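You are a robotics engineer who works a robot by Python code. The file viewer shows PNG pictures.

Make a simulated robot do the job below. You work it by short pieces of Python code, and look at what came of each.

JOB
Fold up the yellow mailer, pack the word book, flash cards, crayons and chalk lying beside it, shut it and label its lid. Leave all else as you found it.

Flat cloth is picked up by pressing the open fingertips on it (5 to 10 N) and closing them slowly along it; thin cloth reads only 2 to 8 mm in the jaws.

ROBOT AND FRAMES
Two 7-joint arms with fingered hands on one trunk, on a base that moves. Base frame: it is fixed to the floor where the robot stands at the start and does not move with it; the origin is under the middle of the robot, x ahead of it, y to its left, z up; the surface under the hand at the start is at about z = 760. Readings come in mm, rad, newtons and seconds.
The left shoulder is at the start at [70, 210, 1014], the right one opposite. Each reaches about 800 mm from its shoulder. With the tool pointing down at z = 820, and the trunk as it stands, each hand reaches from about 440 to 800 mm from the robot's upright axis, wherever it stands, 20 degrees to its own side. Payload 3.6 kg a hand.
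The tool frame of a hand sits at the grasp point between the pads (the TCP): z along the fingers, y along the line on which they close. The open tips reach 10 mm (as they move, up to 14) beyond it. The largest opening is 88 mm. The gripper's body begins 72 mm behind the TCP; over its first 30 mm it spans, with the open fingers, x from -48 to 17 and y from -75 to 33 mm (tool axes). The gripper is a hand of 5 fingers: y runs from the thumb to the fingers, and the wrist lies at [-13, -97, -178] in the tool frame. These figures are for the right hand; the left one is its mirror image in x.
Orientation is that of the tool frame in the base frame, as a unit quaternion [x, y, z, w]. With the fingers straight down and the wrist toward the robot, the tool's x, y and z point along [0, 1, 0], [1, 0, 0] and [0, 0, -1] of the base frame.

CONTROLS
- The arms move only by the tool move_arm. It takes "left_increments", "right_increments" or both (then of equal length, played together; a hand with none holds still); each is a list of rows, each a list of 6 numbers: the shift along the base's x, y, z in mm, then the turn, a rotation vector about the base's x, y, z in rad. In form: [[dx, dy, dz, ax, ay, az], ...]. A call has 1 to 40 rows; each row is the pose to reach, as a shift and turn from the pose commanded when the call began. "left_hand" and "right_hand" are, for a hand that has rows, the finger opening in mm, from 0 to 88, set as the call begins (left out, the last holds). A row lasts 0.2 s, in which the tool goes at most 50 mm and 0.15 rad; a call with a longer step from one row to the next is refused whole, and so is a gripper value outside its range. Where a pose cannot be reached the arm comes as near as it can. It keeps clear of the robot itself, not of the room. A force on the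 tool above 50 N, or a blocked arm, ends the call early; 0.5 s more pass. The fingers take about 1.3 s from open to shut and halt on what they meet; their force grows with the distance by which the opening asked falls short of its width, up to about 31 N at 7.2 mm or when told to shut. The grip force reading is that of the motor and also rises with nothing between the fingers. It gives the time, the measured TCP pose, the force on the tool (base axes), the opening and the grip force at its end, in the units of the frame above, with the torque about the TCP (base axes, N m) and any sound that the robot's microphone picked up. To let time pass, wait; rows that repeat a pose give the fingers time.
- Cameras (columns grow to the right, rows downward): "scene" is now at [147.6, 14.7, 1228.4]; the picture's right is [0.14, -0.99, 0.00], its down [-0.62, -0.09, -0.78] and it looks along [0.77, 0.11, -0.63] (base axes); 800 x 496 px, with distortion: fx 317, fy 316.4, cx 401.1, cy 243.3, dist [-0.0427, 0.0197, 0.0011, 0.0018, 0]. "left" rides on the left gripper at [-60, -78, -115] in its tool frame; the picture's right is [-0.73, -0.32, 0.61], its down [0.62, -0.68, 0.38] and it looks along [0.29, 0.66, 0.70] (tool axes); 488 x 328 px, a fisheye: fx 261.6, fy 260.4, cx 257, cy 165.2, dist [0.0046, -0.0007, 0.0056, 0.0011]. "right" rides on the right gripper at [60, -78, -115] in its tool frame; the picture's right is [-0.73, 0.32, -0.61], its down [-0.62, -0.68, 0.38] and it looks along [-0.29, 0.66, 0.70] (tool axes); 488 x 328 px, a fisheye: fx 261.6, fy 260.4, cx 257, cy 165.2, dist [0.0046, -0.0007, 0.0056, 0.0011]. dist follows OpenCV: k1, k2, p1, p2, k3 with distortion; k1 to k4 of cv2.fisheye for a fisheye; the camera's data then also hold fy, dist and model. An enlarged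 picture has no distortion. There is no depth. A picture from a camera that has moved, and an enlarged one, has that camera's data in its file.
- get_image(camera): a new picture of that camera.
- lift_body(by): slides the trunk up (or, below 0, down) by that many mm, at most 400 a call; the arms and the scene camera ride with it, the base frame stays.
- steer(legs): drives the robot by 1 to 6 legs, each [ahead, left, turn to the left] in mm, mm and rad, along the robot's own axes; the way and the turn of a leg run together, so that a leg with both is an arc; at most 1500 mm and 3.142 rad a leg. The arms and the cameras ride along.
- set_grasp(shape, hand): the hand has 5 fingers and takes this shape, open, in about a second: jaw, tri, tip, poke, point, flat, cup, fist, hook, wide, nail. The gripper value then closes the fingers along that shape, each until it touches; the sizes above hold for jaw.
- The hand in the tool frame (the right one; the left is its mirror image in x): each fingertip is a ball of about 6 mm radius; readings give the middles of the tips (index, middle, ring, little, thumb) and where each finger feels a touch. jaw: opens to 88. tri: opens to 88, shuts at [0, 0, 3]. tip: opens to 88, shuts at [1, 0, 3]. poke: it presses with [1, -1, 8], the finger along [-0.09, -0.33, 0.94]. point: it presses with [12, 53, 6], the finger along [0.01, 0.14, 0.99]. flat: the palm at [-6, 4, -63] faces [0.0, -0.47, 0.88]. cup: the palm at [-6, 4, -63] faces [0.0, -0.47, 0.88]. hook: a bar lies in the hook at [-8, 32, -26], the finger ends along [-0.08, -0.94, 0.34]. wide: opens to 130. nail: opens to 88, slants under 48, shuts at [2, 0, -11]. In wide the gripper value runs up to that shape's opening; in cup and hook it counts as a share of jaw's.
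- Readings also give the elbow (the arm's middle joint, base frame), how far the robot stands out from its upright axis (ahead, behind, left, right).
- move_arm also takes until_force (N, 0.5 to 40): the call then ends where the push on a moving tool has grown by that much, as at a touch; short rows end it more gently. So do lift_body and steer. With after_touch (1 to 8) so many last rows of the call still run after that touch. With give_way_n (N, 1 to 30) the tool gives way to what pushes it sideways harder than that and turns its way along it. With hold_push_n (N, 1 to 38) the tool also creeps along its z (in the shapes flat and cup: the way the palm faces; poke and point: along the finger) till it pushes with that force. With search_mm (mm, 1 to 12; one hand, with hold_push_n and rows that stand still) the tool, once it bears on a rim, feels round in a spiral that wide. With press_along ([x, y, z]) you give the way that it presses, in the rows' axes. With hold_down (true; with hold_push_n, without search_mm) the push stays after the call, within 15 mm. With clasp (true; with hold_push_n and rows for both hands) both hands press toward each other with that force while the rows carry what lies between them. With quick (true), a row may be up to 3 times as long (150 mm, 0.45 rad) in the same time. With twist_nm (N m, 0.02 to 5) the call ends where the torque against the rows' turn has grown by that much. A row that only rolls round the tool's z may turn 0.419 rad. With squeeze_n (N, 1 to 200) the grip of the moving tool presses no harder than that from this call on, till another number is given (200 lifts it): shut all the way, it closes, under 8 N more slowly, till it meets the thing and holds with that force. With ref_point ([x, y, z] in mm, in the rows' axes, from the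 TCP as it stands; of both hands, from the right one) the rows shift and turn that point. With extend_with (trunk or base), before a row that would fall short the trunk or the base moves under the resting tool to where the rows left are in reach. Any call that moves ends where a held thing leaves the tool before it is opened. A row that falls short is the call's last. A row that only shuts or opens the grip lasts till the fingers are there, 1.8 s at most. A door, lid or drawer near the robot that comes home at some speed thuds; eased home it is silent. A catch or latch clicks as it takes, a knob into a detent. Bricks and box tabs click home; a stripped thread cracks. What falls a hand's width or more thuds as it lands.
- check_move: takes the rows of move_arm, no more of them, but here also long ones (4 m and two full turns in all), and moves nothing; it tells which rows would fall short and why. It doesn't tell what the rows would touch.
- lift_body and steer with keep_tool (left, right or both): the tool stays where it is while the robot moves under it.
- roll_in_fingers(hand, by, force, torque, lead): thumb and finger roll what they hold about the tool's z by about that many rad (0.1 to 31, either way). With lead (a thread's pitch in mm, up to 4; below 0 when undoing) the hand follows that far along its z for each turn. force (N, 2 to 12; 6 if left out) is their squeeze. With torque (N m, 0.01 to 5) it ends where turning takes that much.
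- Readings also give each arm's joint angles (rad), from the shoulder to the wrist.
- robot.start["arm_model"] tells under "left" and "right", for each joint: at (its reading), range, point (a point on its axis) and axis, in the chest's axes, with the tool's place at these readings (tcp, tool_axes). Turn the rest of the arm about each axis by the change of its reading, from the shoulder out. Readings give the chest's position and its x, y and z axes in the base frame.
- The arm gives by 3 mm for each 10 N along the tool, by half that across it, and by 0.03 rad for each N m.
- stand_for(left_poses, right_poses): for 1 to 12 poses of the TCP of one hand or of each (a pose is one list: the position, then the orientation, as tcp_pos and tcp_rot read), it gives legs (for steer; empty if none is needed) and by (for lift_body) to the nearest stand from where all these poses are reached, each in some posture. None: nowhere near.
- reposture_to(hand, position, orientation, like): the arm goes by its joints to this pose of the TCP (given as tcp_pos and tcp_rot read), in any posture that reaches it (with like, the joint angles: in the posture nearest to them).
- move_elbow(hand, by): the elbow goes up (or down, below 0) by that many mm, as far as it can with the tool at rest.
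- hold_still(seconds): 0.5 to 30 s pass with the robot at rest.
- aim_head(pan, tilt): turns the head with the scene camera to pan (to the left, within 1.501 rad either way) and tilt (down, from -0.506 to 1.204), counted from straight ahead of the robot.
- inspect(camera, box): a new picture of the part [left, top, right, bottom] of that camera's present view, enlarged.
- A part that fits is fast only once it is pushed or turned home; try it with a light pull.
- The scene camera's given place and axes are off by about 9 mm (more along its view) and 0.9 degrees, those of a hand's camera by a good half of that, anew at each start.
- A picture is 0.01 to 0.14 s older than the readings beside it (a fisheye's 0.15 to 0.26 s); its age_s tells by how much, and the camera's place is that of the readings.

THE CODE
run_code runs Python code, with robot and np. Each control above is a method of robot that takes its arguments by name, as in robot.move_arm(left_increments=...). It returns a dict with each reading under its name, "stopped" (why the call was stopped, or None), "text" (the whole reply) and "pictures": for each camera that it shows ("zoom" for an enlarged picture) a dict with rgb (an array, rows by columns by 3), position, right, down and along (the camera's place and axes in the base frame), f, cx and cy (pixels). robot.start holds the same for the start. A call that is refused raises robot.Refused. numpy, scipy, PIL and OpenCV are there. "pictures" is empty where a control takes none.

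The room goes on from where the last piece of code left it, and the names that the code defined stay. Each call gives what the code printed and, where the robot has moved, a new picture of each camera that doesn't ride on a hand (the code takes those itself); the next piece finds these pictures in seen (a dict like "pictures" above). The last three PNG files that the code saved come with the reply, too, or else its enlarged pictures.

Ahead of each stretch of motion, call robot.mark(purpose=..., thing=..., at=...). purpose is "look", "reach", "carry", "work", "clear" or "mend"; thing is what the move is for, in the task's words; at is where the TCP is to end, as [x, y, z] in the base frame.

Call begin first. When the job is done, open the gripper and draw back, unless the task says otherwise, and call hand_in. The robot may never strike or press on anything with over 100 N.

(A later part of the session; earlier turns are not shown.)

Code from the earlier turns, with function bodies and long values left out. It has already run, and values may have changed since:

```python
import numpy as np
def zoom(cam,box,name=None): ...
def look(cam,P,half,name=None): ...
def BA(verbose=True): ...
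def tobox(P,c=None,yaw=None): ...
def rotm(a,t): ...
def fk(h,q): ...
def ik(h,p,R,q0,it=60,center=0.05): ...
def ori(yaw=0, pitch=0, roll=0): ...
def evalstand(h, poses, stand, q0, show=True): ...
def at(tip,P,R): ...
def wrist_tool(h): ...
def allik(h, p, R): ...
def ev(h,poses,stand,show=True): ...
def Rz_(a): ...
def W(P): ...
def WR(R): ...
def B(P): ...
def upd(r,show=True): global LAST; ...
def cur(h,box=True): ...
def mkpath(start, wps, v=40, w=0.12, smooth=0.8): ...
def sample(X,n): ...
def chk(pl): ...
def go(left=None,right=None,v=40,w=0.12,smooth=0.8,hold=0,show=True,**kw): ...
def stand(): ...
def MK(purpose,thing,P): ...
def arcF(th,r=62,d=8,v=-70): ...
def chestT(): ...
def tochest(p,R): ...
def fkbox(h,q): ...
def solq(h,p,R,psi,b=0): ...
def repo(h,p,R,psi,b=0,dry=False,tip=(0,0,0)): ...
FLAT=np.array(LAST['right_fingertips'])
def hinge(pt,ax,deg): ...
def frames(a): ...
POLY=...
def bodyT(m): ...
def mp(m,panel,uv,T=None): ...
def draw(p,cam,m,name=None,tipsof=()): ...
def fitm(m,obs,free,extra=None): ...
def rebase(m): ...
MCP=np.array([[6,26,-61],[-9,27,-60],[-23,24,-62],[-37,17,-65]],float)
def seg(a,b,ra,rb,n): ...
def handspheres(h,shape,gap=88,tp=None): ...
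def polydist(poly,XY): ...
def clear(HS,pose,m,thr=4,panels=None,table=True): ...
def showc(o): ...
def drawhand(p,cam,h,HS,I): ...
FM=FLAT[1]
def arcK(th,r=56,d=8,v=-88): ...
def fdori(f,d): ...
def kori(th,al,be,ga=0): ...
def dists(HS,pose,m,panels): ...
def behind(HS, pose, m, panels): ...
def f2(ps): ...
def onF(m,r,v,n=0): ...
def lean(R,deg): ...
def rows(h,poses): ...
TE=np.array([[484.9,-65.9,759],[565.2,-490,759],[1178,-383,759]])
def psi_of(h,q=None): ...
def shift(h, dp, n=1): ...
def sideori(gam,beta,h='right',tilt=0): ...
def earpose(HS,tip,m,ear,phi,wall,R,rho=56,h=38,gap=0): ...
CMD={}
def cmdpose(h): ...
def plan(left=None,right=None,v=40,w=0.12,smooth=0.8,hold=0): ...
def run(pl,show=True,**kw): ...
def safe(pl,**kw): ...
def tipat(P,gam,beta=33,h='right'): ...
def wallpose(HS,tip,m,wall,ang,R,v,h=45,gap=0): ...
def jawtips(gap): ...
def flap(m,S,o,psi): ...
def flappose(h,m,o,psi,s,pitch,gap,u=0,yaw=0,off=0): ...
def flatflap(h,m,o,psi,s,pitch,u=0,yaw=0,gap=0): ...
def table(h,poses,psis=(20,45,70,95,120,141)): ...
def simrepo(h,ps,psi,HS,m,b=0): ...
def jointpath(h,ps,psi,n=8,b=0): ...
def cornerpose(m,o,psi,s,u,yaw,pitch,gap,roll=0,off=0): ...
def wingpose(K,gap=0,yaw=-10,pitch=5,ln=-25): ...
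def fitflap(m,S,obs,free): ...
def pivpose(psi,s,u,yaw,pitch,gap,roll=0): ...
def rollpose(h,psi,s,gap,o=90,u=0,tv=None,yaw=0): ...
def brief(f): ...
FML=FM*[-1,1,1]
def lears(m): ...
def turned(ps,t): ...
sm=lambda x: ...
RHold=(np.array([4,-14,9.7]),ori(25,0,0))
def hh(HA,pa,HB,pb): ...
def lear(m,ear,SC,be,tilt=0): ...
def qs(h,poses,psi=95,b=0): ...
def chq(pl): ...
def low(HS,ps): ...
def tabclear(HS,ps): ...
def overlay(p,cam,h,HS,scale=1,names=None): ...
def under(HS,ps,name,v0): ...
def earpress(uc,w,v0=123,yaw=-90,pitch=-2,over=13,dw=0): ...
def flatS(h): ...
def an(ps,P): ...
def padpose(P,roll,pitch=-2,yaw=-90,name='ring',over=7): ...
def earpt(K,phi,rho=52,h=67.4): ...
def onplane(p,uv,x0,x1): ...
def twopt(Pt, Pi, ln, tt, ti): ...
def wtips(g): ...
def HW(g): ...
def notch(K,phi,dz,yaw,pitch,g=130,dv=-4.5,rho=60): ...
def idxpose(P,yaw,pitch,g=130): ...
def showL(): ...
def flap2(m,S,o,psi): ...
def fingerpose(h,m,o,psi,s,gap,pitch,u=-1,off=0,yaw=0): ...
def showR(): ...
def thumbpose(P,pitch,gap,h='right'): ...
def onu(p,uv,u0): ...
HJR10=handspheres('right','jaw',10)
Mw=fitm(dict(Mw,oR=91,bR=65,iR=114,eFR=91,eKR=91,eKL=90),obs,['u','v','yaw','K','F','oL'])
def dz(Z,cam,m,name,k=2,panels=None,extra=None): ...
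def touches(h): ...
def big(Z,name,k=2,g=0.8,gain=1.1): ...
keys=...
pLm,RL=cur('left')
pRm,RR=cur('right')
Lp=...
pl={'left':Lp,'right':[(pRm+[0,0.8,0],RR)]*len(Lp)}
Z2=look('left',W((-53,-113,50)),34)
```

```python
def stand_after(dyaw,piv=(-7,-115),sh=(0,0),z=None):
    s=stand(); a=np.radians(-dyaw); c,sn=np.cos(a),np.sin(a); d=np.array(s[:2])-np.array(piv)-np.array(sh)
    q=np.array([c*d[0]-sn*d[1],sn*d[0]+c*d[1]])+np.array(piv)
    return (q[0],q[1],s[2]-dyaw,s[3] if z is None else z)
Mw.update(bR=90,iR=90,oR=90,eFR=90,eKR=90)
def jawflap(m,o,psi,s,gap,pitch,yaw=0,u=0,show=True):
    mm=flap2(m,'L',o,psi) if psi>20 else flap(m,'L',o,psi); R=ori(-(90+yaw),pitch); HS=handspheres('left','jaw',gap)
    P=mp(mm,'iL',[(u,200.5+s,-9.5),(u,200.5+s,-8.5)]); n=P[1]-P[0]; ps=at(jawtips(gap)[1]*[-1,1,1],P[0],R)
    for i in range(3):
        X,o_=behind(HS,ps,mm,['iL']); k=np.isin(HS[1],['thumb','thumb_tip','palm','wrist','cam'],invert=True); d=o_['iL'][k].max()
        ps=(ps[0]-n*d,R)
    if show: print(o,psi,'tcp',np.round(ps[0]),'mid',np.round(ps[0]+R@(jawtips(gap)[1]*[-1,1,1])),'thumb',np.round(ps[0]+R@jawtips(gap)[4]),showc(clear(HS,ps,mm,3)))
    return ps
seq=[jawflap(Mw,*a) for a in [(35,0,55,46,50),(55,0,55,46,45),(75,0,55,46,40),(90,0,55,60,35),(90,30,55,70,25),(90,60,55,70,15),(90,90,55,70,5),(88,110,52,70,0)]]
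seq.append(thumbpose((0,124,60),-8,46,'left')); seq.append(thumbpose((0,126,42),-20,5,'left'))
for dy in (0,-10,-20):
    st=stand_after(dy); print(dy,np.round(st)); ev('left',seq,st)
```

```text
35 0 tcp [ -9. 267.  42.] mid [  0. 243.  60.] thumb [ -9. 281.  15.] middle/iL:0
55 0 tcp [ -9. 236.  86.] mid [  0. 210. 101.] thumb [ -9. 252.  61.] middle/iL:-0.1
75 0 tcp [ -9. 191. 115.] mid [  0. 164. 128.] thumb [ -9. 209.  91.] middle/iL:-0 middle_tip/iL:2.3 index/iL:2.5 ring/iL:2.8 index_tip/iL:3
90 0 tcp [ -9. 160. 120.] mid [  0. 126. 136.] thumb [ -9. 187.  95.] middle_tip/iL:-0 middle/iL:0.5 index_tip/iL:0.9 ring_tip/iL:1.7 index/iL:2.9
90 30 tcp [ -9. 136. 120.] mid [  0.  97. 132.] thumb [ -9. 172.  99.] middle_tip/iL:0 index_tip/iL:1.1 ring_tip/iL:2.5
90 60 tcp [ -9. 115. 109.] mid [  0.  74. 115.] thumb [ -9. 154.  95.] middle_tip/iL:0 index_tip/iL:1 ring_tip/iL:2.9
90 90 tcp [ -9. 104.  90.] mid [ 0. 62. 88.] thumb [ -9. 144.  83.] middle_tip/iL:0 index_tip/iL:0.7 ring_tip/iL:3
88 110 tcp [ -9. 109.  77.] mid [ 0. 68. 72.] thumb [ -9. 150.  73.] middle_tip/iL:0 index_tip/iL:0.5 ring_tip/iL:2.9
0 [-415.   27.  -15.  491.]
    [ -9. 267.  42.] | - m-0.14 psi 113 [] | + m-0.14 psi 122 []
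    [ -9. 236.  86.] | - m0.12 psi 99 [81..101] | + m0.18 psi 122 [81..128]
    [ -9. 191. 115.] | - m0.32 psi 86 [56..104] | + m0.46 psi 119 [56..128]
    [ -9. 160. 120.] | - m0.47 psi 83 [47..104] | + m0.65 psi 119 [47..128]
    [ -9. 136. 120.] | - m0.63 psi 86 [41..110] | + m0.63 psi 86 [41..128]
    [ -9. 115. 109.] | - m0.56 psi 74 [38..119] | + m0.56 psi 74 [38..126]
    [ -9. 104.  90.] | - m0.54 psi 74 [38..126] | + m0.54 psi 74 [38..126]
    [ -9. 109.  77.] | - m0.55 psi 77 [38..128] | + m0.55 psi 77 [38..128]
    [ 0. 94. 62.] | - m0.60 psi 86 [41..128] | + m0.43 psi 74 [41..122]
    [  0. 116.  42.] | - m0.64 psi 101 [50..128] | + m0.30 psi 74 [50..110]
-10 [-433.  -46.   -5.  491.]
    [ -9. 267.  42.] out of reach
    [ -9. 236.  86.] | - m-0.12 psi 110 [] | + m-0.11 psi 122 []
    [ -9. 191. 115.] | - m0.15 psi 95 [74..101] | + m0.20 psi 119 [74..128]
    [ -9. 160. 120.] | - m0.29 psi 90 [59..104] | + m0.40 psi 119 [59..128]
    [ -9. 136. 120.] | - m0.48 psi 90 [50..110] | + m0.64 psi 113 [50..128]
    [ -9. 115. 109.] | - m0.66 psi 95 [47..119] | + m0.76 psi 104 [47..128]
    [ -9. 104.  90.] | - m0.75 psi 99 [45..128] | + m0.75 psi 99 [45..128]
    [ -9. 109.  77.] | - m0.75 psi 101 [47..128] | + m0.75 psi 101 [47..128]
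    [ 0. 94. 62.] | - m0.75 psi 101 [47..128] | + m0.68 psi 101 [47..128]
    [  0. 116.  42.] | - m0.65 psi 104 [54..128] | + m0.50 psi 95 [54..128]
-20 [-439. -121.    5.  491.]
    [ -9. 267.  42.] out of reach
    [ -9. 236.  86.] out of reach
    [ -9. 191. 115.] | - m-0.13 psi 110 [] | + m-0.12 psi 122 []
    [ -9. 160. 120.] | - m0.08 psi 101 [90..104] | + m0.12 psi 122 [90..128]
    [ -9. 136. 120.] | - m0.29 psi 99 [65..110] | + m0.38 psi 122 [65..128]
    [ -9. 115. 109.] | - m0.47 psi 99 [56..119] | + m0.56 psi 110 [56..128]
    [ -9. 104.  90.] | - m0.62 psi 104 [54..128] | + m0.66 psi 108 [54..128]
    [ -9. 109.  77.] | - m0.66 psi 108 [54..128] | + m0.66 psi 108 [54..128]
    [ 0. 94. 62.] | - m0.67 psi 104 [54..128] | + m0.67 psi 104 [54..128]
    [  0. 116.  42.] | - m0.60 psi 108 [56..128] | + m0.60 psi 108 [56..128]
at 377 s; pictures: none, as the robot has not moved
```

```python
for yw,pt in ((-30,40),(-40,35),(-45,45),(-55,40)):
    print('yaw',yw,'pitch',pt)
    sq=[jawflap(Mw,35,0,55,30,pt,yaw=yw,u=-10),jawflap(Mw,55,0,55,30,pt,yaw=yw+8,u=-10),jawflap(Mw,75,0,55,46,pt-5,yaw=yw+18,u=-5)]
    for dy,sh in ((-5,(20,0)),(-10,(0,0))):
        st=stand_after(dy,sh=sh); print(dy,np.round(st)); ev('left',sq,st)
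print('right')
RP=[RHold,(np.array([-80,103,80.]),ori(33,12)),(np.array([-60,90,80.]),ori(60,12))]
for dy,sh in ((0,(0,0)),(-5,(20,0)),(-10,(0,0))):
    st=stand_after(dy,sh=sh); print(dy,np.round(st)); ev('right',RP,st)
print(psi_of('left'),psi_of('right'))
```

```text
yaw -30 pitch 40
35 0 tcp [-28. 262.  42.] mid [-10. 249.  51.] thumb [-34. 273.  24.] index/iL:-0.3 middle/iL:0.3
55 0 tcp [-26. 230.  90.] mid [-10. 214.  99.] thumb [-31. 242.  72.] index/iL:-0 middle/iL:0.4
75 0 tcp [-20. 191. 117.] mid [ -5. 166. 128.] thumb [-24. 211.  95.] middle/iL:-0.1 index/iL:0.6 index_tip/iL:1.9
-5 [-445.  -11.  -10.  491.]
    [-28. 262.  42.] | - m0.37 psi 77 [41..128] | + m0.50 psi 110 [41..128]
    [-26. 230.  90.] | - m0.39 psi 81 [45..128] | + m0.54 psi 113 [45..128]
    [-20. 191. 117.] | - m0.44 psi 83 [45..101] | + m0.62 psi 117 [45..128]
-10 [-433.  -46.   -5.  491.]
    [-28. 262.  42.] | - m0.30 psi 81 [47..128] | + m0.41 psi 113 [47..128]
    [-26. 230.  90.] | - m0.33 psi 83 [50..128] | + m0.45 psi 113 [50..128]
    [-20. 191. 117.] | - m0.38 psi 86 [50..101] | + m0.53 psi 119 [50..128]
yaw -40 pitch 35
35 0 tcp [-30. 264.  37.] mid [-10. 254.  44.] thumb [-40. 275.  20.] index/iL:-0.1
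55 0 tcp [-29. 232.  89.] mid [-10. 219.  96.] thumb [-36. 244.  72.] index/iL:-0.3
75 0 tcp [-24. 192. 118.] mid [ -5. 169. 127.] thumb [-33. 213.  98.] index/iL:-0 middle/iL:1.6
-5 [-445.  -11.  -10.  491.]
    [-30. 264.  37.] | - m0.57 psi 72 [23..128] | + m0.76 psi 113 [23..128]
    [-29. 232.  89.] | - m0.60 psi 74 [29..128] | + m0.80 psi 117 [29..128]
    [-24. 192. 118.] | - m0.66 psi 81 [32..128] | + m0.70 psi 86 [32..128]
-10 [-433.  -46.   -5.  491.]
    [-30. 264.  37.] | - m0.52 psi 74 [29..128] | + m0.68 psi 110 [29..128]
    [-29. 232.  89.] | - m0.54 psi 77 [36..128] | + m0.72 psi 110 [36..128]
    [-24. 192. 118.] | - m0.57 psi 81 [38..128] | + m0.77 psi 108 [38..128]
yaw -45 pitch 45
35 0 tcp [-30. 259.  37.] mid [-10. 251.  48.] thumb [-38. 267.  18.] index/iL:-0.2
55 0 tcp [-29. 226.  87.] mid [-10. 216.  98.] thumb [-36. 235.  68.] index/iL:-0.4
75 0 tcp [-25. 187. 114.] mid [ -5. 168. 127.] thumb [-34. 204.  90.] index/iL:0 index_tip/iL:0.8
-5 [-445.  -11.  -10.  491.]
    [-30. 259.  37.] | - m0.47 psi 65 [20..128] | + m0.63 psi 99 [20..128]
    [-29. 226.  87.] | - m0.51 psi 65 [27..128] | + m0.68 psi 110 [27..128]
    [-25. 187. 114.] | - m0.58 psi 72 [27..128] | + m0.76 psi 101 [27..128]
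-10 [-433.  -46.   -5.  491.]
    [-30. 259.  37.] | - m0.41 psi 68 [27..128] | + m0.55 psi 101 [27..128]
    [-29. 226.  87.] | - m0.45 psi 68 [29..128] | + m0.62 psi 101 [29..128]
    [-25. 187. 114.] | - m0.51 psi 74 [32..128] | + m0.71 psi 108 [32..128]
yaw -55 pitch 40
35 0 tcp [-32. 259.  34.] mid [-10. 255.  43.] thumb [-42. 266.  16.] index/iL:-0.1
55 0 tcp [-31. 228.  86.] mid [-10. 221.  94.] thumb [-40. 237.  67.] index/iL:-0.1
75 0 tcp [-29. 188. 115.] mid [ -5. 171. 126.] thumb [-41. 205.  93.] index/iL:0 index_tip/iL:2.4
-5 [-445.  -11.  -10.  491.]
    [-32. 259.  34.] | - m0.63 psi 54 [5..110] | + m0.73 psi 122 [5..128]
    [-31. 228.  86.] | - m0.60 psi 54 [11..113] | + m0.72 psi 126 [11..128]
    [-29. 188. 115.] | - m0.59 psi 56 [18..117] | + m0.59 psi 56 [18..128]
-10 [-433.  -46.   -5.  491.]
    [-32. 259.  34.] | - m0.62 psi 59 [9..119] | + m0.76 psi 113 [9..128]
    [-31. 228.  86.] | - m0.62 psi 63 [18..122] | + m0.79 psi 119 [18..128]
    [-29. 188. 115.] | - m0.65 psi 65 [20..126] | + m0.65 psi 99 [20..128]
right
0 [-415.   27.  -15.  491.]
    [  4. -14.  10.] | - m0.61 psi 86 [5..119] | + m0.02 psi 92 [90..92]
    [-80. 103.  80.] | - m0.41 psi 0 [0..83] | + m-0.10 psi 0 []
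    [-60.  90.  80.] | - m0.67 psi 59 [5..110] | + m0.22 psi 14 [5..83]
-5 [-445.  -11.  -10.  491.]
    [  4. -14.  10.] | - m0.60 psi 83 [11..117] | + m0.08 psi 108 [72..117]
    [-80. 103.  80.] | - m0.38 psi 14 [14..77] | + m-0.10 psi 14 []
    [-60.  90.  80.] | - m0.61 psi 59 [14..108] | + m0.21 psi 56 [14..86]
-10 [-433.  -46.   -5.  491.]
    [  4. -14.  10.] | - m0.54 psi 92 [11..117] | + m0.07 psi 117 [90..117]
    [-80. 103.  80.] | - m0.30 psi 20 [20..65] | + m-0.03 psi 20 []
    [-60.  90.  80.] | - m0.60 psi 59 [11..104] | + m0.09 psi 38 [11..68]
(12, '-') (87, '-')
at 377 s; pictures: none, as the robot has not moved
```

```python
for g in (0,30,46,70,88): print(g,np.round(wtips(g),1).tolist(),'\n   ',np.round(jawtips(g),1).tolist())
pR,RR=cur('right'); pL,RL=cur('left')
DY=-8; SH=np.array([8,0,0.]); Rd=Rz_(np.radians(DY))
def new2old(ps): return (pR+SH+Rd@(ps[0]-pR),Rd@ps[1])
pre=(np.array([-38,290,45.]),ori(-50,35))
Lw=[(np.array([-90,-103,100.]),RL,25),(np.array([-85,-30,128.]),ori(-38,12),45),new2old((np.array([-45,100,135.]),ori(-40,15)))+(45,),new2old((np.array([-40,240,135.]),ori(-45,25)))+(45,),new2old((np.array([-40,295,105.]),ori(-48,32)))+(40,),new2old(pre)+(30,)]
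pl=plan(left=Lw); n=len(pl['left']); print(n)
k0=5; ts=np.clip((np.arange(1,n+1)-k0)/8,0,1); ts=ts*ts*(3-2*ts)
pl['right']=[(pR+SH*t,Rz_(np.radians(DY*t))@RR) for t in ts]
rr=chq(pl)
for a,b in zip(pl['left'],pl['right']): print(np.round(a[0]),hh(HW(30),a,HJR10,b),showc(clear(HW(30),a,Mw,8)))
```

```text
0 [[-6.5, 6.2, 29.2], [7.9, 6.6, 31.7], [20.4, 3.7, 32.6], [31.0, 11.5, 19.6], [0.5, -8.5, 31.1]] 
    [[5.0, 6.0, 3.0], [-9.0, 6.0, 3.0], [-23.0, 6.0, 0.0], [-36.0, 8.0, -10.0], [0.0, -7.0, 3.0]]
30 [[-6.2, 21.0, 19.7], [8.1, 21.5, 21.9], [21.1, 19.4, 21.6], [32.7, 24.0, 7.5], [0.4, -22.8, 20.8]] 
    [[5.0, 20.7, 6.2], [-9.0, 21.0, 6.5], [-23.0, 21.0, 3.5], [-36.0, 21.6, -8.5], [0.0, -21.7, 5.8]]
46 [[-6.0, 28.8, 14.7], [8.3, 29.5, 16.6], [21.5, 27.7, 15.8], [33.7, 30.7, 1.0], [0.4, -30.4, 15.4]] 
    [[5.0, 28.5, 6.5], [-9.0, 29.0, 7.0], [-23.0, 29.0, 4.0], [-36.0, 28.9, -9.1], [0.0, -29.5, 5.9]]
70 [[-5.7, 40.6, 7.2], [8.5, 41.4, 8.7], [22.1, 40.2, 7.1], [35.1, 40.7, -8.7], [0.3, -41.8, 7.2]] 
    [[5.0, 40.2, 4.6], [-9.0, 41.0, 5.4], [-23.0, 41.0, 2.4], [-36.0, 39.8, -12.4], [0.0, -41.2, 3.8]]
88 [[-5.5, 49.4, 1.5], [8.7, 50.4, 2.8], [22.5, 49.6, 0.5], [36.2, 48.2, -16.0], [0.3, -50.4, 1.1]] 
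    [[5.0, 49.0, 2.0], [-9.0, 50.0, 3.0], [-23.0, 50.0, 0.0], [-36.0, 48.0, -16.0], [0.0, -50.0, 1.0]]
16
every row is in reach
[ -88. -103.   66.] (23, 'little', 'palm') index/oR:-7.1 index/bR:-6.3 middle_tip/iR:-6 middle/iR:-5.5 index_tip/oR:-5 index/eFR:-4 middle/bR:-3.6 middle_tip/eFR:-2.5 middle/eFR:-2 index_tip/eFR:-2 index/iR:-0.6 index/F:0.1 middle_tip/oR:0.5 middle/oR:1 index_tip/iR:1.5 index_tip/F:2.3 ring_tip/iR:6 ring/iR:6.7 middle/F:7.8 ring/bR:7.9
[ -89. -102.   83.] (21, 'little', 'palm') index_tip/oR:-5.5 middle_tip/iR:-5.5 middle/bR:-4.4 middle/iR:-4.4 index/oR:-4.3 index/bR:-4.3 index_tip/eFR:-2.5 middle_tip/eFR:-2 index_tip/bR:-1.5 index/eFR:-0.5 middle/eFR:-0.1 middle_tip/bR:0.3 index/iR:0.7 middle_tip/oR:1 index_tip/iR:1 middle/oR:1.8 index/F:2 index_tip/F:2.5 ring_tip/iR:6.6 ring/bR:7.5 ring/iR:7.5
[-89. -87. 104.] (18, 'little_tip', 'palm') 
[-85. -50. 120.] (31, 'middle_tip', 'palm') 
[-73. -11. 128.] (47, 'index_tip', 'palm') 
[-51.  27. 131.] (70, 'index_tip', 'index') 
[-29.  65. 133.] (102, 'index_tip', 'index') 
[-10. 104. 135.] (139, 'index_tip', 'middle') 
[  1. 147. 135.] (180, 'index_tip', 'middle') 
[  9. 190. 135.] (223, 'index_tip', 'middle') 
[ 16. 233. 132.] (264, 'index_tip', 'middle') thumb_tip/iL:5.7
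[ 22. 270. 119.] (299, 'index_tip', 'middle') 
[ 25. 291.  96.] (319, 'index_tip', 'middle') 
[ 26. 292.  68.] (319, 'index_tip', 'middle') 
[ 26. 291.  48.] (318, 'index_tip', 'middle') 
[ 27. 290.  45.] (318, 'index_tip', 'middle')
at 377 s; pictures: scene
```

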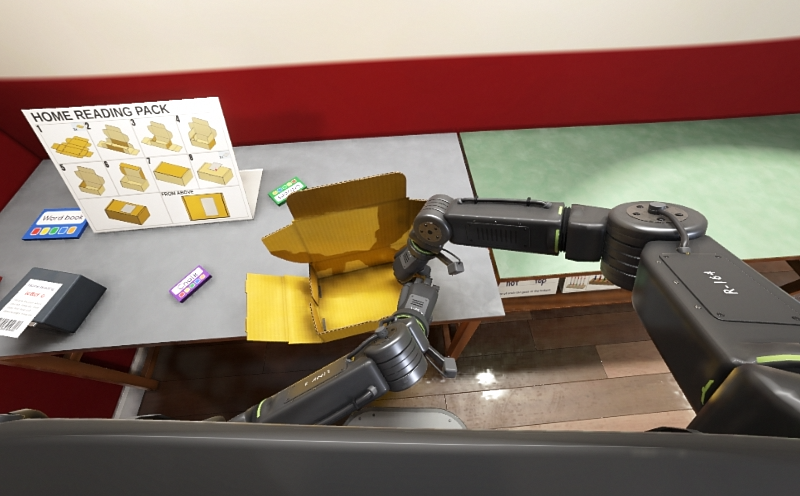

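```python
Lw=[(np.array([-89,-103,103.]),RL,25),(np.array([-85,-30,128.]),ori(-38,12),45),new2old((np.array([-45,100,138.]),ori(-40,15)))+(45,),new2old((np.array([-40,240,142.]),ori(-45,25)))+(45,),new2old((np.array([-42,300,118.]),ori(-48,32)))+(40,)]
pl=plan(left=Lw); n=len(pl['left']); print(n)
k0=4; ts=np.clip((np.arange(1,n+1)-k0)/8,0,1); ts=ts*ts*(3-2*ts)
pl['right']=[(pR+SH*t,Rz_(np.radians(DY*t))@RR) for t in ts]
MK('reach','left side wall of the mailer',Lw[-1][0])
r=safe(pl,squeeze_n=15); showR(); print(touches('right'))
Mw['yaw']=DY; c=pR+SH+Rd@(-pR); Mw['u'],Mw['v']=c[0],c[1]; rebase(Mw); Mw['yaw']=0
upd(r)
Zs=look('scene',W((0,30,60)),125,'a.png'); dz(Zs,'scene',Mw,'b.png',1)
Zl=robot.get_image(camera='left')['pictures']['left']; big(Zl,'c.png')
```

```text
14
t 380.9 stopped: None base [180.1, -302.2, 0.078] chest z 1251.3
  L box [ 26.4 299.2 119.1] ypr [-55.8  32.   -0.2] F [ 0.1 -0.7  0.3] gap 50.5 grip 0.2 q [-0.834, 1.016, 0.312, 1.747, -0.511, 0.663, 1.258]
  R box [   1.  -113.2   35.2] ypr [ 85.2 -20.1  -0.1] F [-1.   1.5  0.2] gap 8.1 grip 14.9 q [1.091, 0.367, -1.726, 1.449, 1.325, -0.965, -0.646]
  > right_touch: [[4.9, 2.1, 3.9], [-9.8, 4.5, 5.5], [-23.6, 2.6, 0.4], -, [0.2, -7.8, 0.2]]
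  > left joints allow a turn about the tool's z of: [4.014, -3.142]
  > right joints allow a turn about the tool's z of: [1.396, -1.047]
   Rtips [[-4.2, -107.8, 30.5], [10.5, -108.6, 30.1], [-1.0, -125.8, 37.6]] Fbox [-1.   1.5  0.2] []
[[-3.8, -112.2, 30.8], [11.0, -111.7, 28.5], [24.7, -112.9, 34.0], None, [0.2, -120.5, 37.7]]
{'c': array([ 601.93, -180.82,  761.8 ]), 'yaw': np.float64(0.20869524006141463)} stand [-436.1  -32.    -7.3  489.5]
t 380.9 stopped: None base [180.1, -302.2, 0.078] chest z 1251.3
  L box [-39.4 298.8 119.1] ypr [-47.8  32.   -0.2] F [ 0.2 -0.6  0.3] gap 50.5 grip 0.2 q [-0.834, 1.016, 0.312, 1.747, -0.511, 0.663, 1.258]
  R box [  -7.1 -113.2   35.2] ypr [ 93.2 -20.1  -0.1] F [-1.2  1.4  0.2] gap 8.1 grip 14.9 q [1.091, 0.367, -1.726, 1.449, 1.325, -0.965, -0.646]
  > right_touch: [[4.9, 2.1, 3.9], [-9.8, 4.5, 5.5], [-23.6, 2.6, 0.4], -, [0.2, -7.8, 0.2]]
  > left joints allow a turn about the tool's z of: [4.014, -3.142]
  > right joints allow a turn about the tool's z of: [1.396, -1.047]
at 381 s; pictures: scene, a.png, b.png, c.png
```

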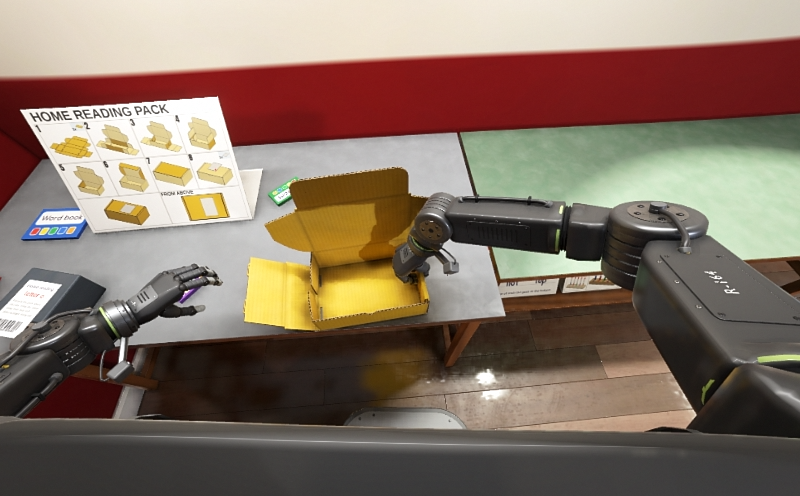

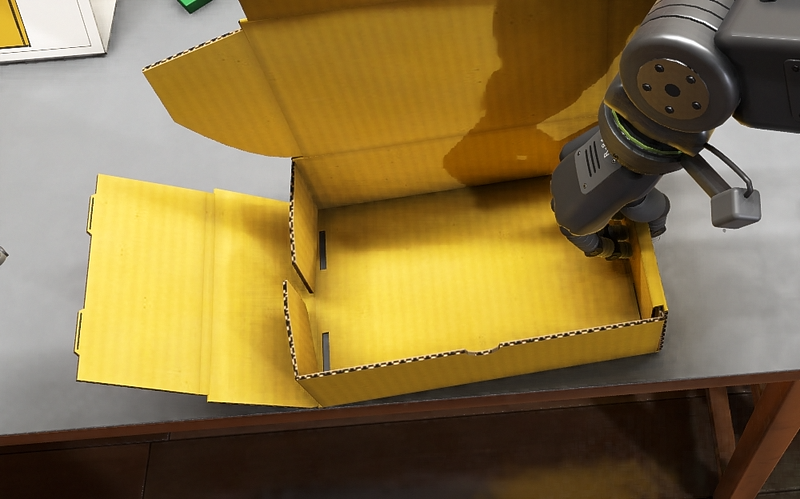

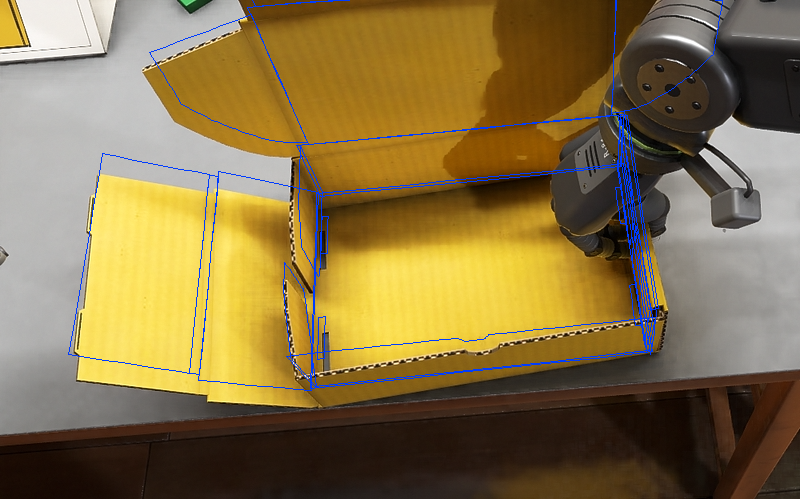

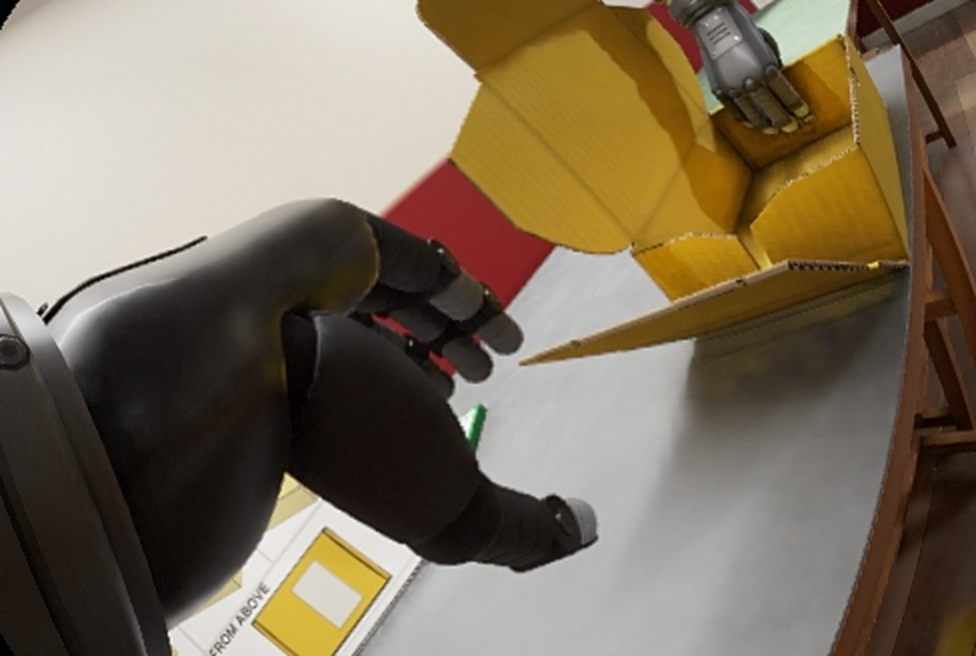

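```python
Zl=zoom('left',[365,45,435,95]); big(Zl,'c.png',2,0.7,1.25)
Zs2=look('scene',W((-30,-108,15)),33); big(Zs2,'b.png',1,0.75,1.15)
Zs3=look('scene',W((-20,115,30)),50); big(Zs3,'a.png',1,0.9,1.05)
```

```text
at 381 s; pictures: c.png, b.png, a.png
```

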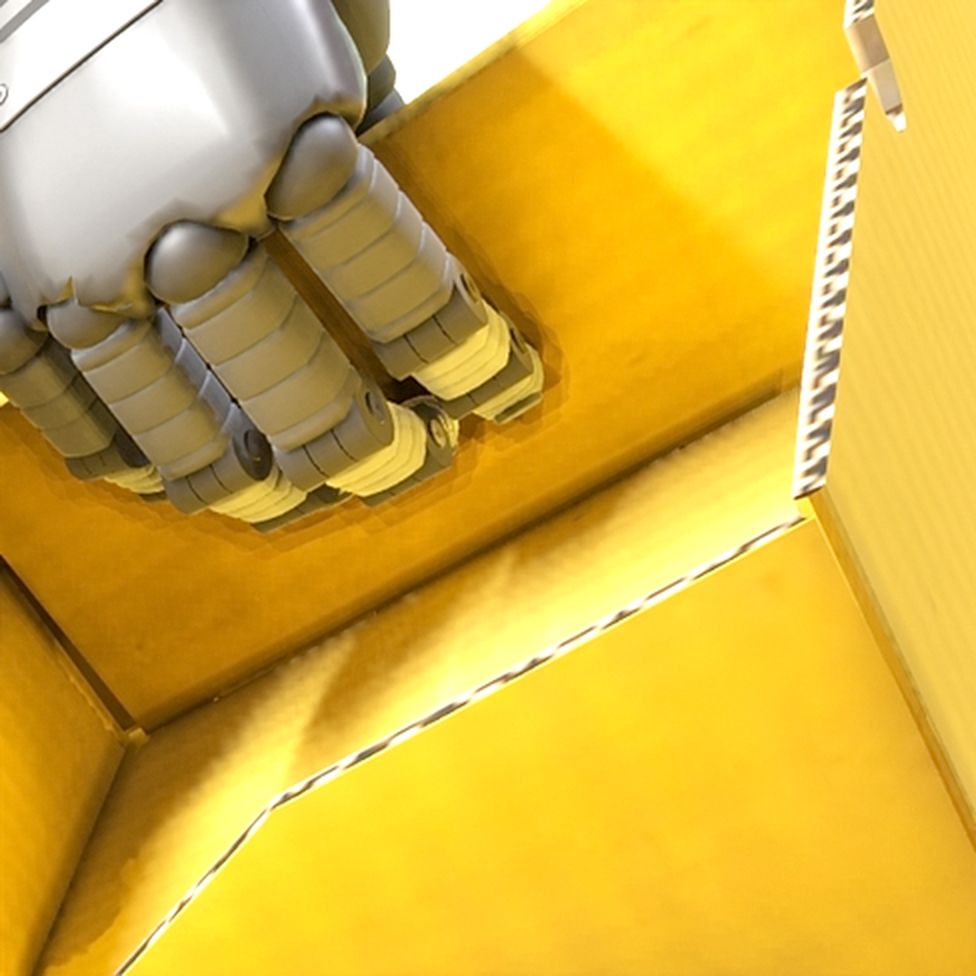

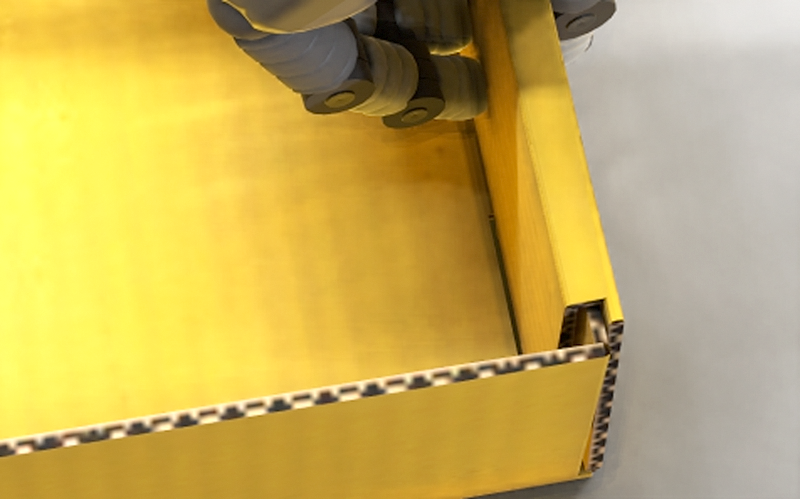

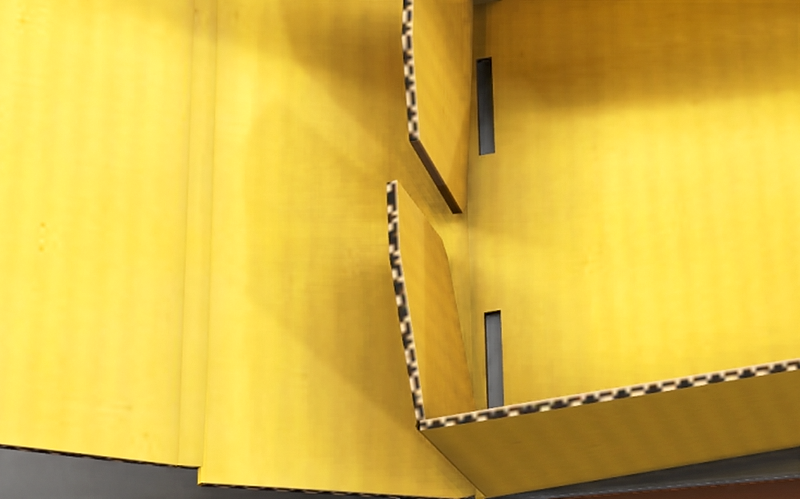

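```python
Zs=look('scene',W((10,30,110)),125,'a.png')
Zl=zoom('left',[200,0,480,190]); big(Zl,'c.png',2,0.9,1.1)
print(Zl['rgb'].shape)
```

```text
(488, 488, 3)
at 381 s; pictures: a.png, c.png
```

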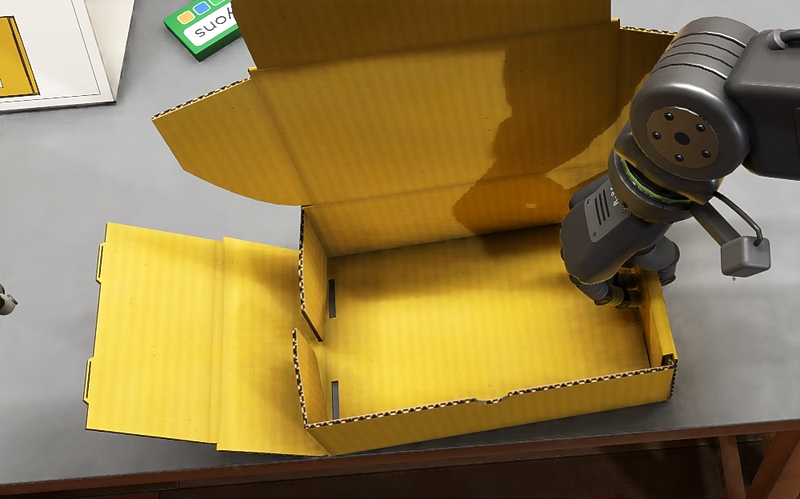

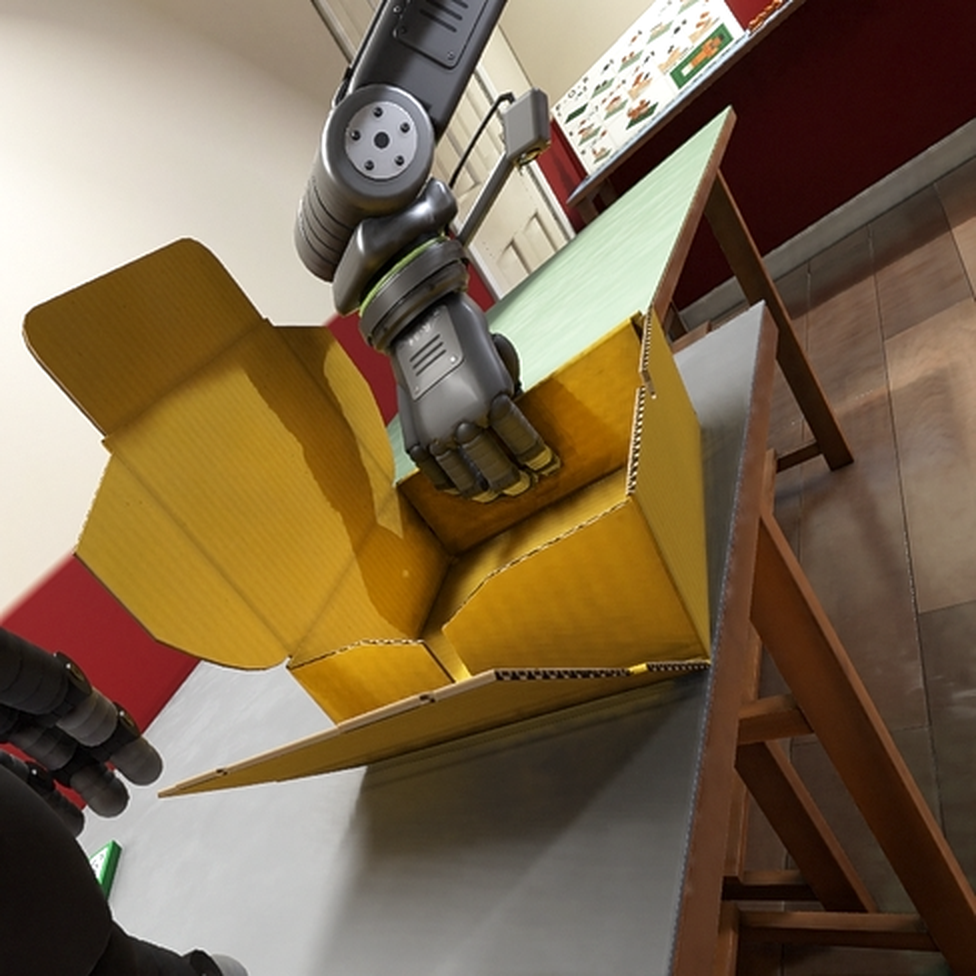

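```python
h2=lambda x,y:(np.array([x,y])+0.5)/2-0.5
S=lambda panel,uv,x,y:('scene',Zs,panel,uv,np.array([x,y],float))
Lc=lambda panel,uv,x,y:('left',Zl,panel,uv,h2(x,y))
obs=[S('F',(-151.5,116,-1.5),306,426),S('F',(-151.5,-116,-1.5),671,365),S('K',(151.7,116,-1.5),302,206),
 S('base',(56,114),328.5,279),S('base',(56,109.5),334.5,278),S('base',(25,114),330,318),S('base',(25,109.5),335.5,317),S('base',(-25,114),331.5,381),S('base',(-25,109.5),337.5,380),
 S('iL',(71.5,273.2),107,223),S('iL',(-71,273.2),86,429),S('oL',(78,194),223,236),S('oL',(-78,194),216,450),
 S('wL',(272.5,173.5),152,119),S('wL',(217,173.5),183,169),S('lid',(301.5,107.5),249,69),S('lid',(301.5,-107.5),620,19),
 S('eFL',(-133.5,187.7,-1.5),294,330),S('eKL',(134,187.7,-1.5),302,312),
 Lc('F',(-151.5,116,-1.5),631,495),Lc('K',(151.7,116,-1.5),289,662),Lc('iL',(71.5,273.2,-1.5),159,796),Lc('iL',(-71,273.2,-1.5),494,675),Lc('oL',(-78,194,-1.5),646,667),
 Lc('wL',(272.5,173.5,-1.5),77,552),Lc('wL',(217,173.5,-1.5),156,639),Lc('lid',(301.5,107.5,-1.5),102,439),Lc('lid',(301.5,-107.5,-1.5),268,319),Lc('eFL',(-146.5,163,-1.5),495,574),Lc('eKL',(134,187.7,-1.5),422,643),Lc('oL',(-78,118.5,-1.5),710,662)]
m2=fitm(Mw,obs,['u','v','yaw','F','K','lid','wL','oL','iL','eFL','eKL'])
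dz(Zs,'scene',m2,'a.png',1); dz(Zl,'left',m2,'c.png',2)
print(np.round(mp(m2,'wL',POLY['wL'])[:6],1)); print(np.round(mp(m2,'lid',POLY['lid']),1))
```

```text
{'u': -6.4, 'v': -2.3, 'yaw': 3.7, 'F': 84.6, 'K': 90.1, 'lid': -0.2, 'wL': 0.5, 'oL': 39.4, 'iL': -0.2, 'eFL': 82.8, 'eKL': 86.6} res mm [ 0.6  2.5  3.8  1.7 -0.5  1.7  0.4  1.7  0.4  1.7  0.4  0.6  0.9  0.6  1.1  1.4  1.4  1.4  1.2 -0.3  2.   0.7  1.8  1.3  3.1  0.6 -0.2  1.4  0.9  2.2  1.2  3.   0.9
  2.5  0.9  0.7  1.6  1.  -0.2  1.9 -1.6  5.6 -1.6  0.8 -0.9  0.9 -1.3  1.7 -2.2  1.3  0.1  3.   1.2  3.2  0.3  3.3 -2.7  2.  -0.6  2.3 -0.6  3.4]
[[ 61.4 109.8  77. ]
 [ 60.5 122.3  79. ]
 [ 59.7 133.3  85. ]
 [ 58.7 148.2  99. ]
 [ 57.6 163.2 118. ]
 [ 56.8 175.7 139. ]]
[[  75.2 -104.7   73.7]
 [  75.5 -104.7  223.5]
 [  61.7  109.9  223.5]
 [  61.4  109.8   73.7]]
at 381 s; pictures: a.png, c.png
```

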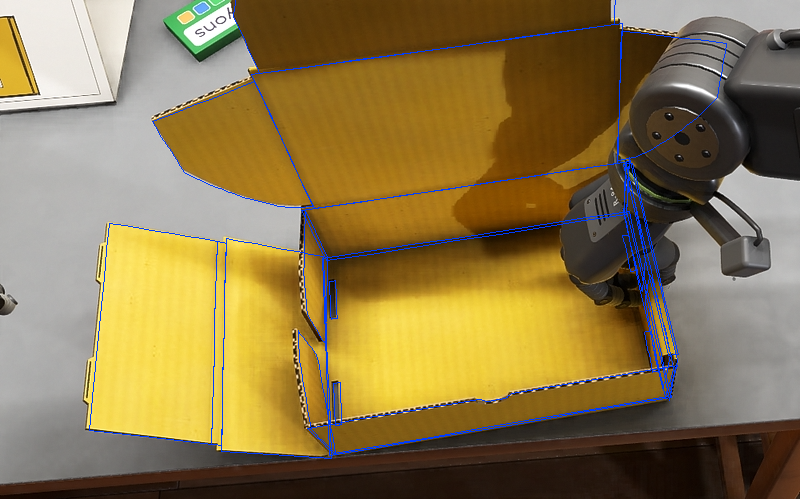

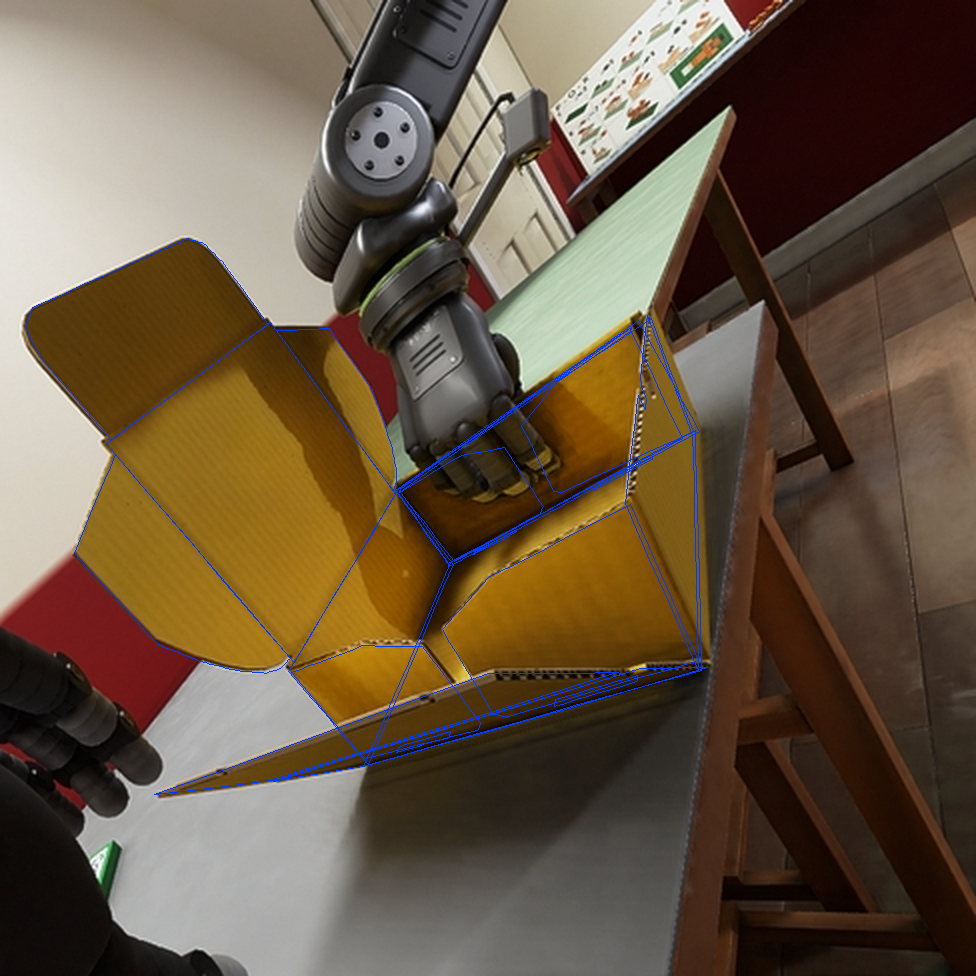

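```python
Mw=m2; rebase(Mw); Mw.update(iL=0,bL=0)
print('edge',B(TE[0]),B(TE[1]))
pR,RR=cur('right'); pL,RL=cur('left'); print(pR,pL,psi_of('left'),psi_of('right'))
pre=jawflap(Mw,39.4,0,55,30,35,yaw=-40,u=-10)
n39=np.array([0,np.sin(np.radians(39)),-np.cos(np.radians(39))])
pre=(pre[0]+[0,14,-2],pre[1]); print(pre[0],showc(clear(handspheres('left','jaw',30),pre,Mw,15)))
Rw=[(pR+[0,3,58],ori(88,-18),30),(np.array([0,-62,98.]),ori(55,-9),40),(np.array([4,-18,70.]),ori(28,-1),40),(RHold[0]+[0,0,14],RHold[1],30),(RHold[0]+[0,0,3],RHold[1],15)]
Lw=[(np.array([pre[0][0]-5,pre[0][1]+24,75.]),ori(-50,34),15),(pre[0]+[0,8,0],pre[1],12),(pre[0],pre[1],8)]
pl=plan(left=Lw,right=Rw); n=len(pl['left']); print(n); rr=chq(pl)
for i,(a,b) in enumerate(zip(pl['left'],pl['right'])):
    gl=max(30,88-14*i); gr=min(88,8+14*i)
    print(np.round(a[0]),showc(clear(handspheres('left','jaw',gl),a,Mw,8)),'|',np.round(b[0]),showc(clear(handspheres('right','jaw',gr),b,Mw,5)))
```

```text
{'c': array([ 596.13, -184.35,  761.8 ]), 'yaw': np.float64(0.2729400510904979)} stand [-430.7   -2.1  -11.   489.5]
edge [-75.18 144.05  -2.8 ] [-112.18 -285.99   -2.8 ]
Traceback (most recent call last):
  File "code190", line 3, in <module>
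    pR,RR=cur('right'); pL,RL=cur('left'); print(pR,pL,psi_of('left'),psi_of('right'))
                                                       ~~~~~~^^^^^^^^
  File "code43", line 4, in psi_of
    p,R,_,_=fk(h,q); Q,Mg,E=allik(h,p,R); k=np.unravel_index(np.abs(Q-q).max(2).argmin(),Mg.shape); return round(np.degrees(PSI[k[0]])),'-+'[k[1]]
                            ~~~~~^^^^^^^
  File "code15", line 12, in allik
    W=p+R@wrist_tool(h)-SH[h]; d=np.linalg.norm(W)
                        ~~^^^
IndexError: only integers, slices (`:`), ellipsis (`...`), numpy.newaxis (`None`) and integer or boolean arrays are valid indices
at 381 s; pictures: none, as the robot has not moved
```

```python
SH={'left':np.array([67.6,209.3,0.5]),'right':np.array([67.6,-211.3,0.15])}
pR,RR=cur('right'); pL,RL=cur('left'); print(pR,pL,psi_of('left'),psi_of('right'))
pre=jawflap(Mw,39.4,0,55,30,35,yaw=-40,u=-10)
pre=(pre[0]+[0,14,-2],pre[1]); print(pre[0],showc(clear(handspheres('left','jaw',30),pre,Mw,15)))
Rw=[(pR+[0,3,58],ori(86,-18),30),(np.array([0,-62,98.]),ori(55,-9),40),(np.array([4,-18,70.]),ori(28,-1),40),(RHold[0]+[0,0,14],RHold[1],30),(RHold[0]+[0,0,3],RHold[1],15)]
Lw=[(np.array([pre[0][0]-5,pre[0][1]+24,75.]),ori(-50,34),15),(pre[0]+[0,8,0],pre[1],12),(pre[0],pre[1],8)]
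pl=plan(left=Lw,right=Rw); n=len(pl['left']); print(n); rr=chq(pl)
for i,(a,b) in enumerate(zip(pl['left'],pl['right'])):
    gl=max(30,88-14*i); gr=min(88,8+14*i)
    print(np.round(a[0]),showc(clear(handspheres('left','jaw',gl),a,Mw,8)),'|',np.round(b[0]),showc(clear(handspheres('right','jaw',gr),b,Mw,5)))
```

```text
[  -7.84 -110.63   35.2 ] [-13.59 302.51 119.1 ] (96, '+') (87, '-')
39.4 0 tcp [-30. 258.  50.] mid [-10. 248.  57.] thumb [-40. 269.  33.] index/iL:-0.4
[-30.35 272.11  48.15] index/iL:13.7
16
every row is in reach
[-14. 302. 119.]  | [  -8. -110.   38.] thumb/oR:-10.5 thumb/bR:-10.2 thumb_tip/oR:-4.9 thumb/eFR:-4.5 thumb/iR:-4 thumb_tip/eFR:-1.9 middle_tip/iR:1.4 index_tip/iR:1.5 thumb_tip/iR:1.6 ring_tip/iR:2.3 thumb/eKR:4.7
[-15. 302. 117.]  | [  -8. -109.   57.] thumb/oR:-0.5 thumb/bR:-0.5 thumb_tip/oR:1 thumb_tip/eFR:4 thumb/iR:4.8
[-17. 301. 111.]  | [  -8. -107.   83.] 
[-21. 300. 104.]  | [  -7. -101.   94.] 
[-25. 299.  96.]  | [ -5. -91.  95.] 
[-29. 298.  88.]  | [ -3. -82.  96.] 
[-32. 297.  81.]  | [ -2. -73.  97.] 
[-34. 295.  74.]  | [ -0. -63.  97.] 
[-34. 291.  67.]  | [  1. -53.  92.] 
[-33. 288.  61.]  | [  2. -43.  86.] 
[-32. 284.  56.]  | [  3. -32.  79.] little/lid:4.7
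[-31. 281.  51.]  | [  4. -22.  71.] little/lid:4.7 little_tip/lid:4.8
[-30. 277.  49.]  | [  4. -17.  51.] 
[-30. 274.  48.]  | [  4. -14.  27.] 
[-30. 272.  48.]  | [  4. -14.  14.] middle_tip/base:4.7
[-30. 272.  48.]  | [  4. -14.  13.] middle_tip/base:3.2 index_tip/base:4.2 thumb_tip/base:4.7
at 381 s; pictures: scene
```

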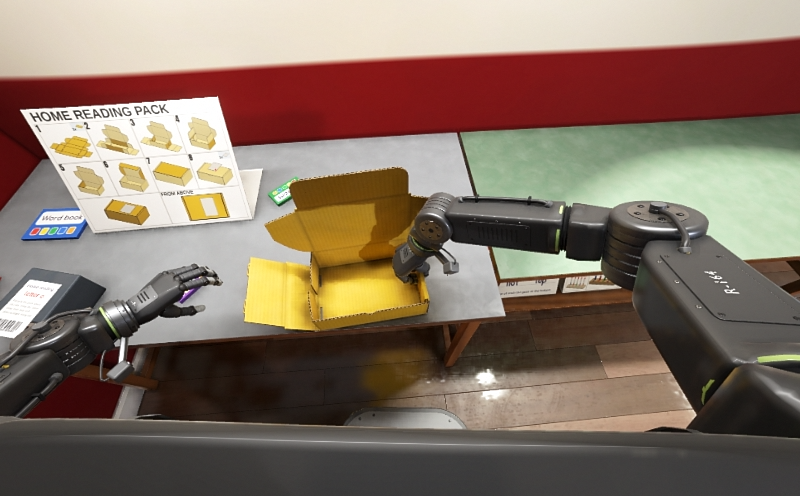

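```python
Mw['v']=1.3; rebase(Mw)
MK('reach','left side wall of the mailer',pre[0])
upd(robot.set_grasp(shape='jaw',hand='left'),False); CMD['left']=None; CMD['right']=None
pR,RR=cur('right')
Rw=[(pR+[0,1,58],ori(86,-18),30),(np.array([-8,-62,98.]),ori(55,-9),40),(np.array([-3,-18,70.]),ori(28,-1),40),(RHold[0]+[-2,0,14],RHold[1],30),(RHold[0]+[-2,0,3],RHold[1],12),(RHold[0]+[-2,0,-9],RHold[1],5)]
pl=plan(left=Lw,right=Rw,hold=1)
pl['right']=[(pR,RR)]*2+pl['right']; pl['left']=pl['left']+[pl['left'][-1]]*2
r=safe(pl,left_hand=30,right_hand=88); showL(); showR(); print(touches('right'))
Zs=look('scene',W((10,50,60)),125,'a.png'); dz(Zs,'scene',Mw,'a.png',1)
Zr=robot.get_image(camera='right')['pictures']['right']; big(Zr,'b.png')
Zl=robot.get_image(camera='left')['pictures']['left']; big(Zl,'c.png')
```

```text
{'c': array([ 595.78, -183.1 ,  761.8 ]), 'yaw': np.float64(0.2729400510904979)} stand [-430.7   -3.4  -11.   489.5]
t 388.6 stopped: None base [180.1, -302.2, 0.078] chest z 1253.0
  L box [-32.2 274.4  49.1] ypr [-50.1  35.1   0.1] F [-0.8 -0.8  0.5] gap 30.8 grip 0.1 q [-0.635, 0.822, 0.096, 1.59, -0.552, 0.709, 1.082]
  R box [  3.6 -13.4   8.9] ypr [24.8  1.5  0.1] F [-4.2 -1.1 17.7] gap 87.6 grip 0.1 q [0.719, 0.272, -1.529, 1.538, 0.209, -0.904, 0.949]
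  > right_touch: [-, [-8.4, 51.8, 8.9], -, -, [0.4, -51.0, 6.8]]
  > left joints allow a turn about the tool's z of: [3.84, -2.443]
  > right joints allow a turn about the tool's z of: [0.698, -0.698]
   tips [[-23.9, 255.8, 59.0], [-13.0, 266.0, 58.5], [-42.7, 287.3, 35.2]] Fbox [-0.8 -0.8  0.5] tool [[-5.6, 21.7, 3.2], [0.2, -21.6, 1.8]]
   Rtips [[45.5, 11.6, 8.6], [52.4, -0.6, 7.6], [-41.6, -33.7, 5.9]] Fbox [-4.2 -1.1 17.7] []
[None, [54.3, 0.9, 1.3], None, None, [-42.7, -34.3, 0.8]]
at 389 s; pictures: scene, a.png, b.png, c.png
```

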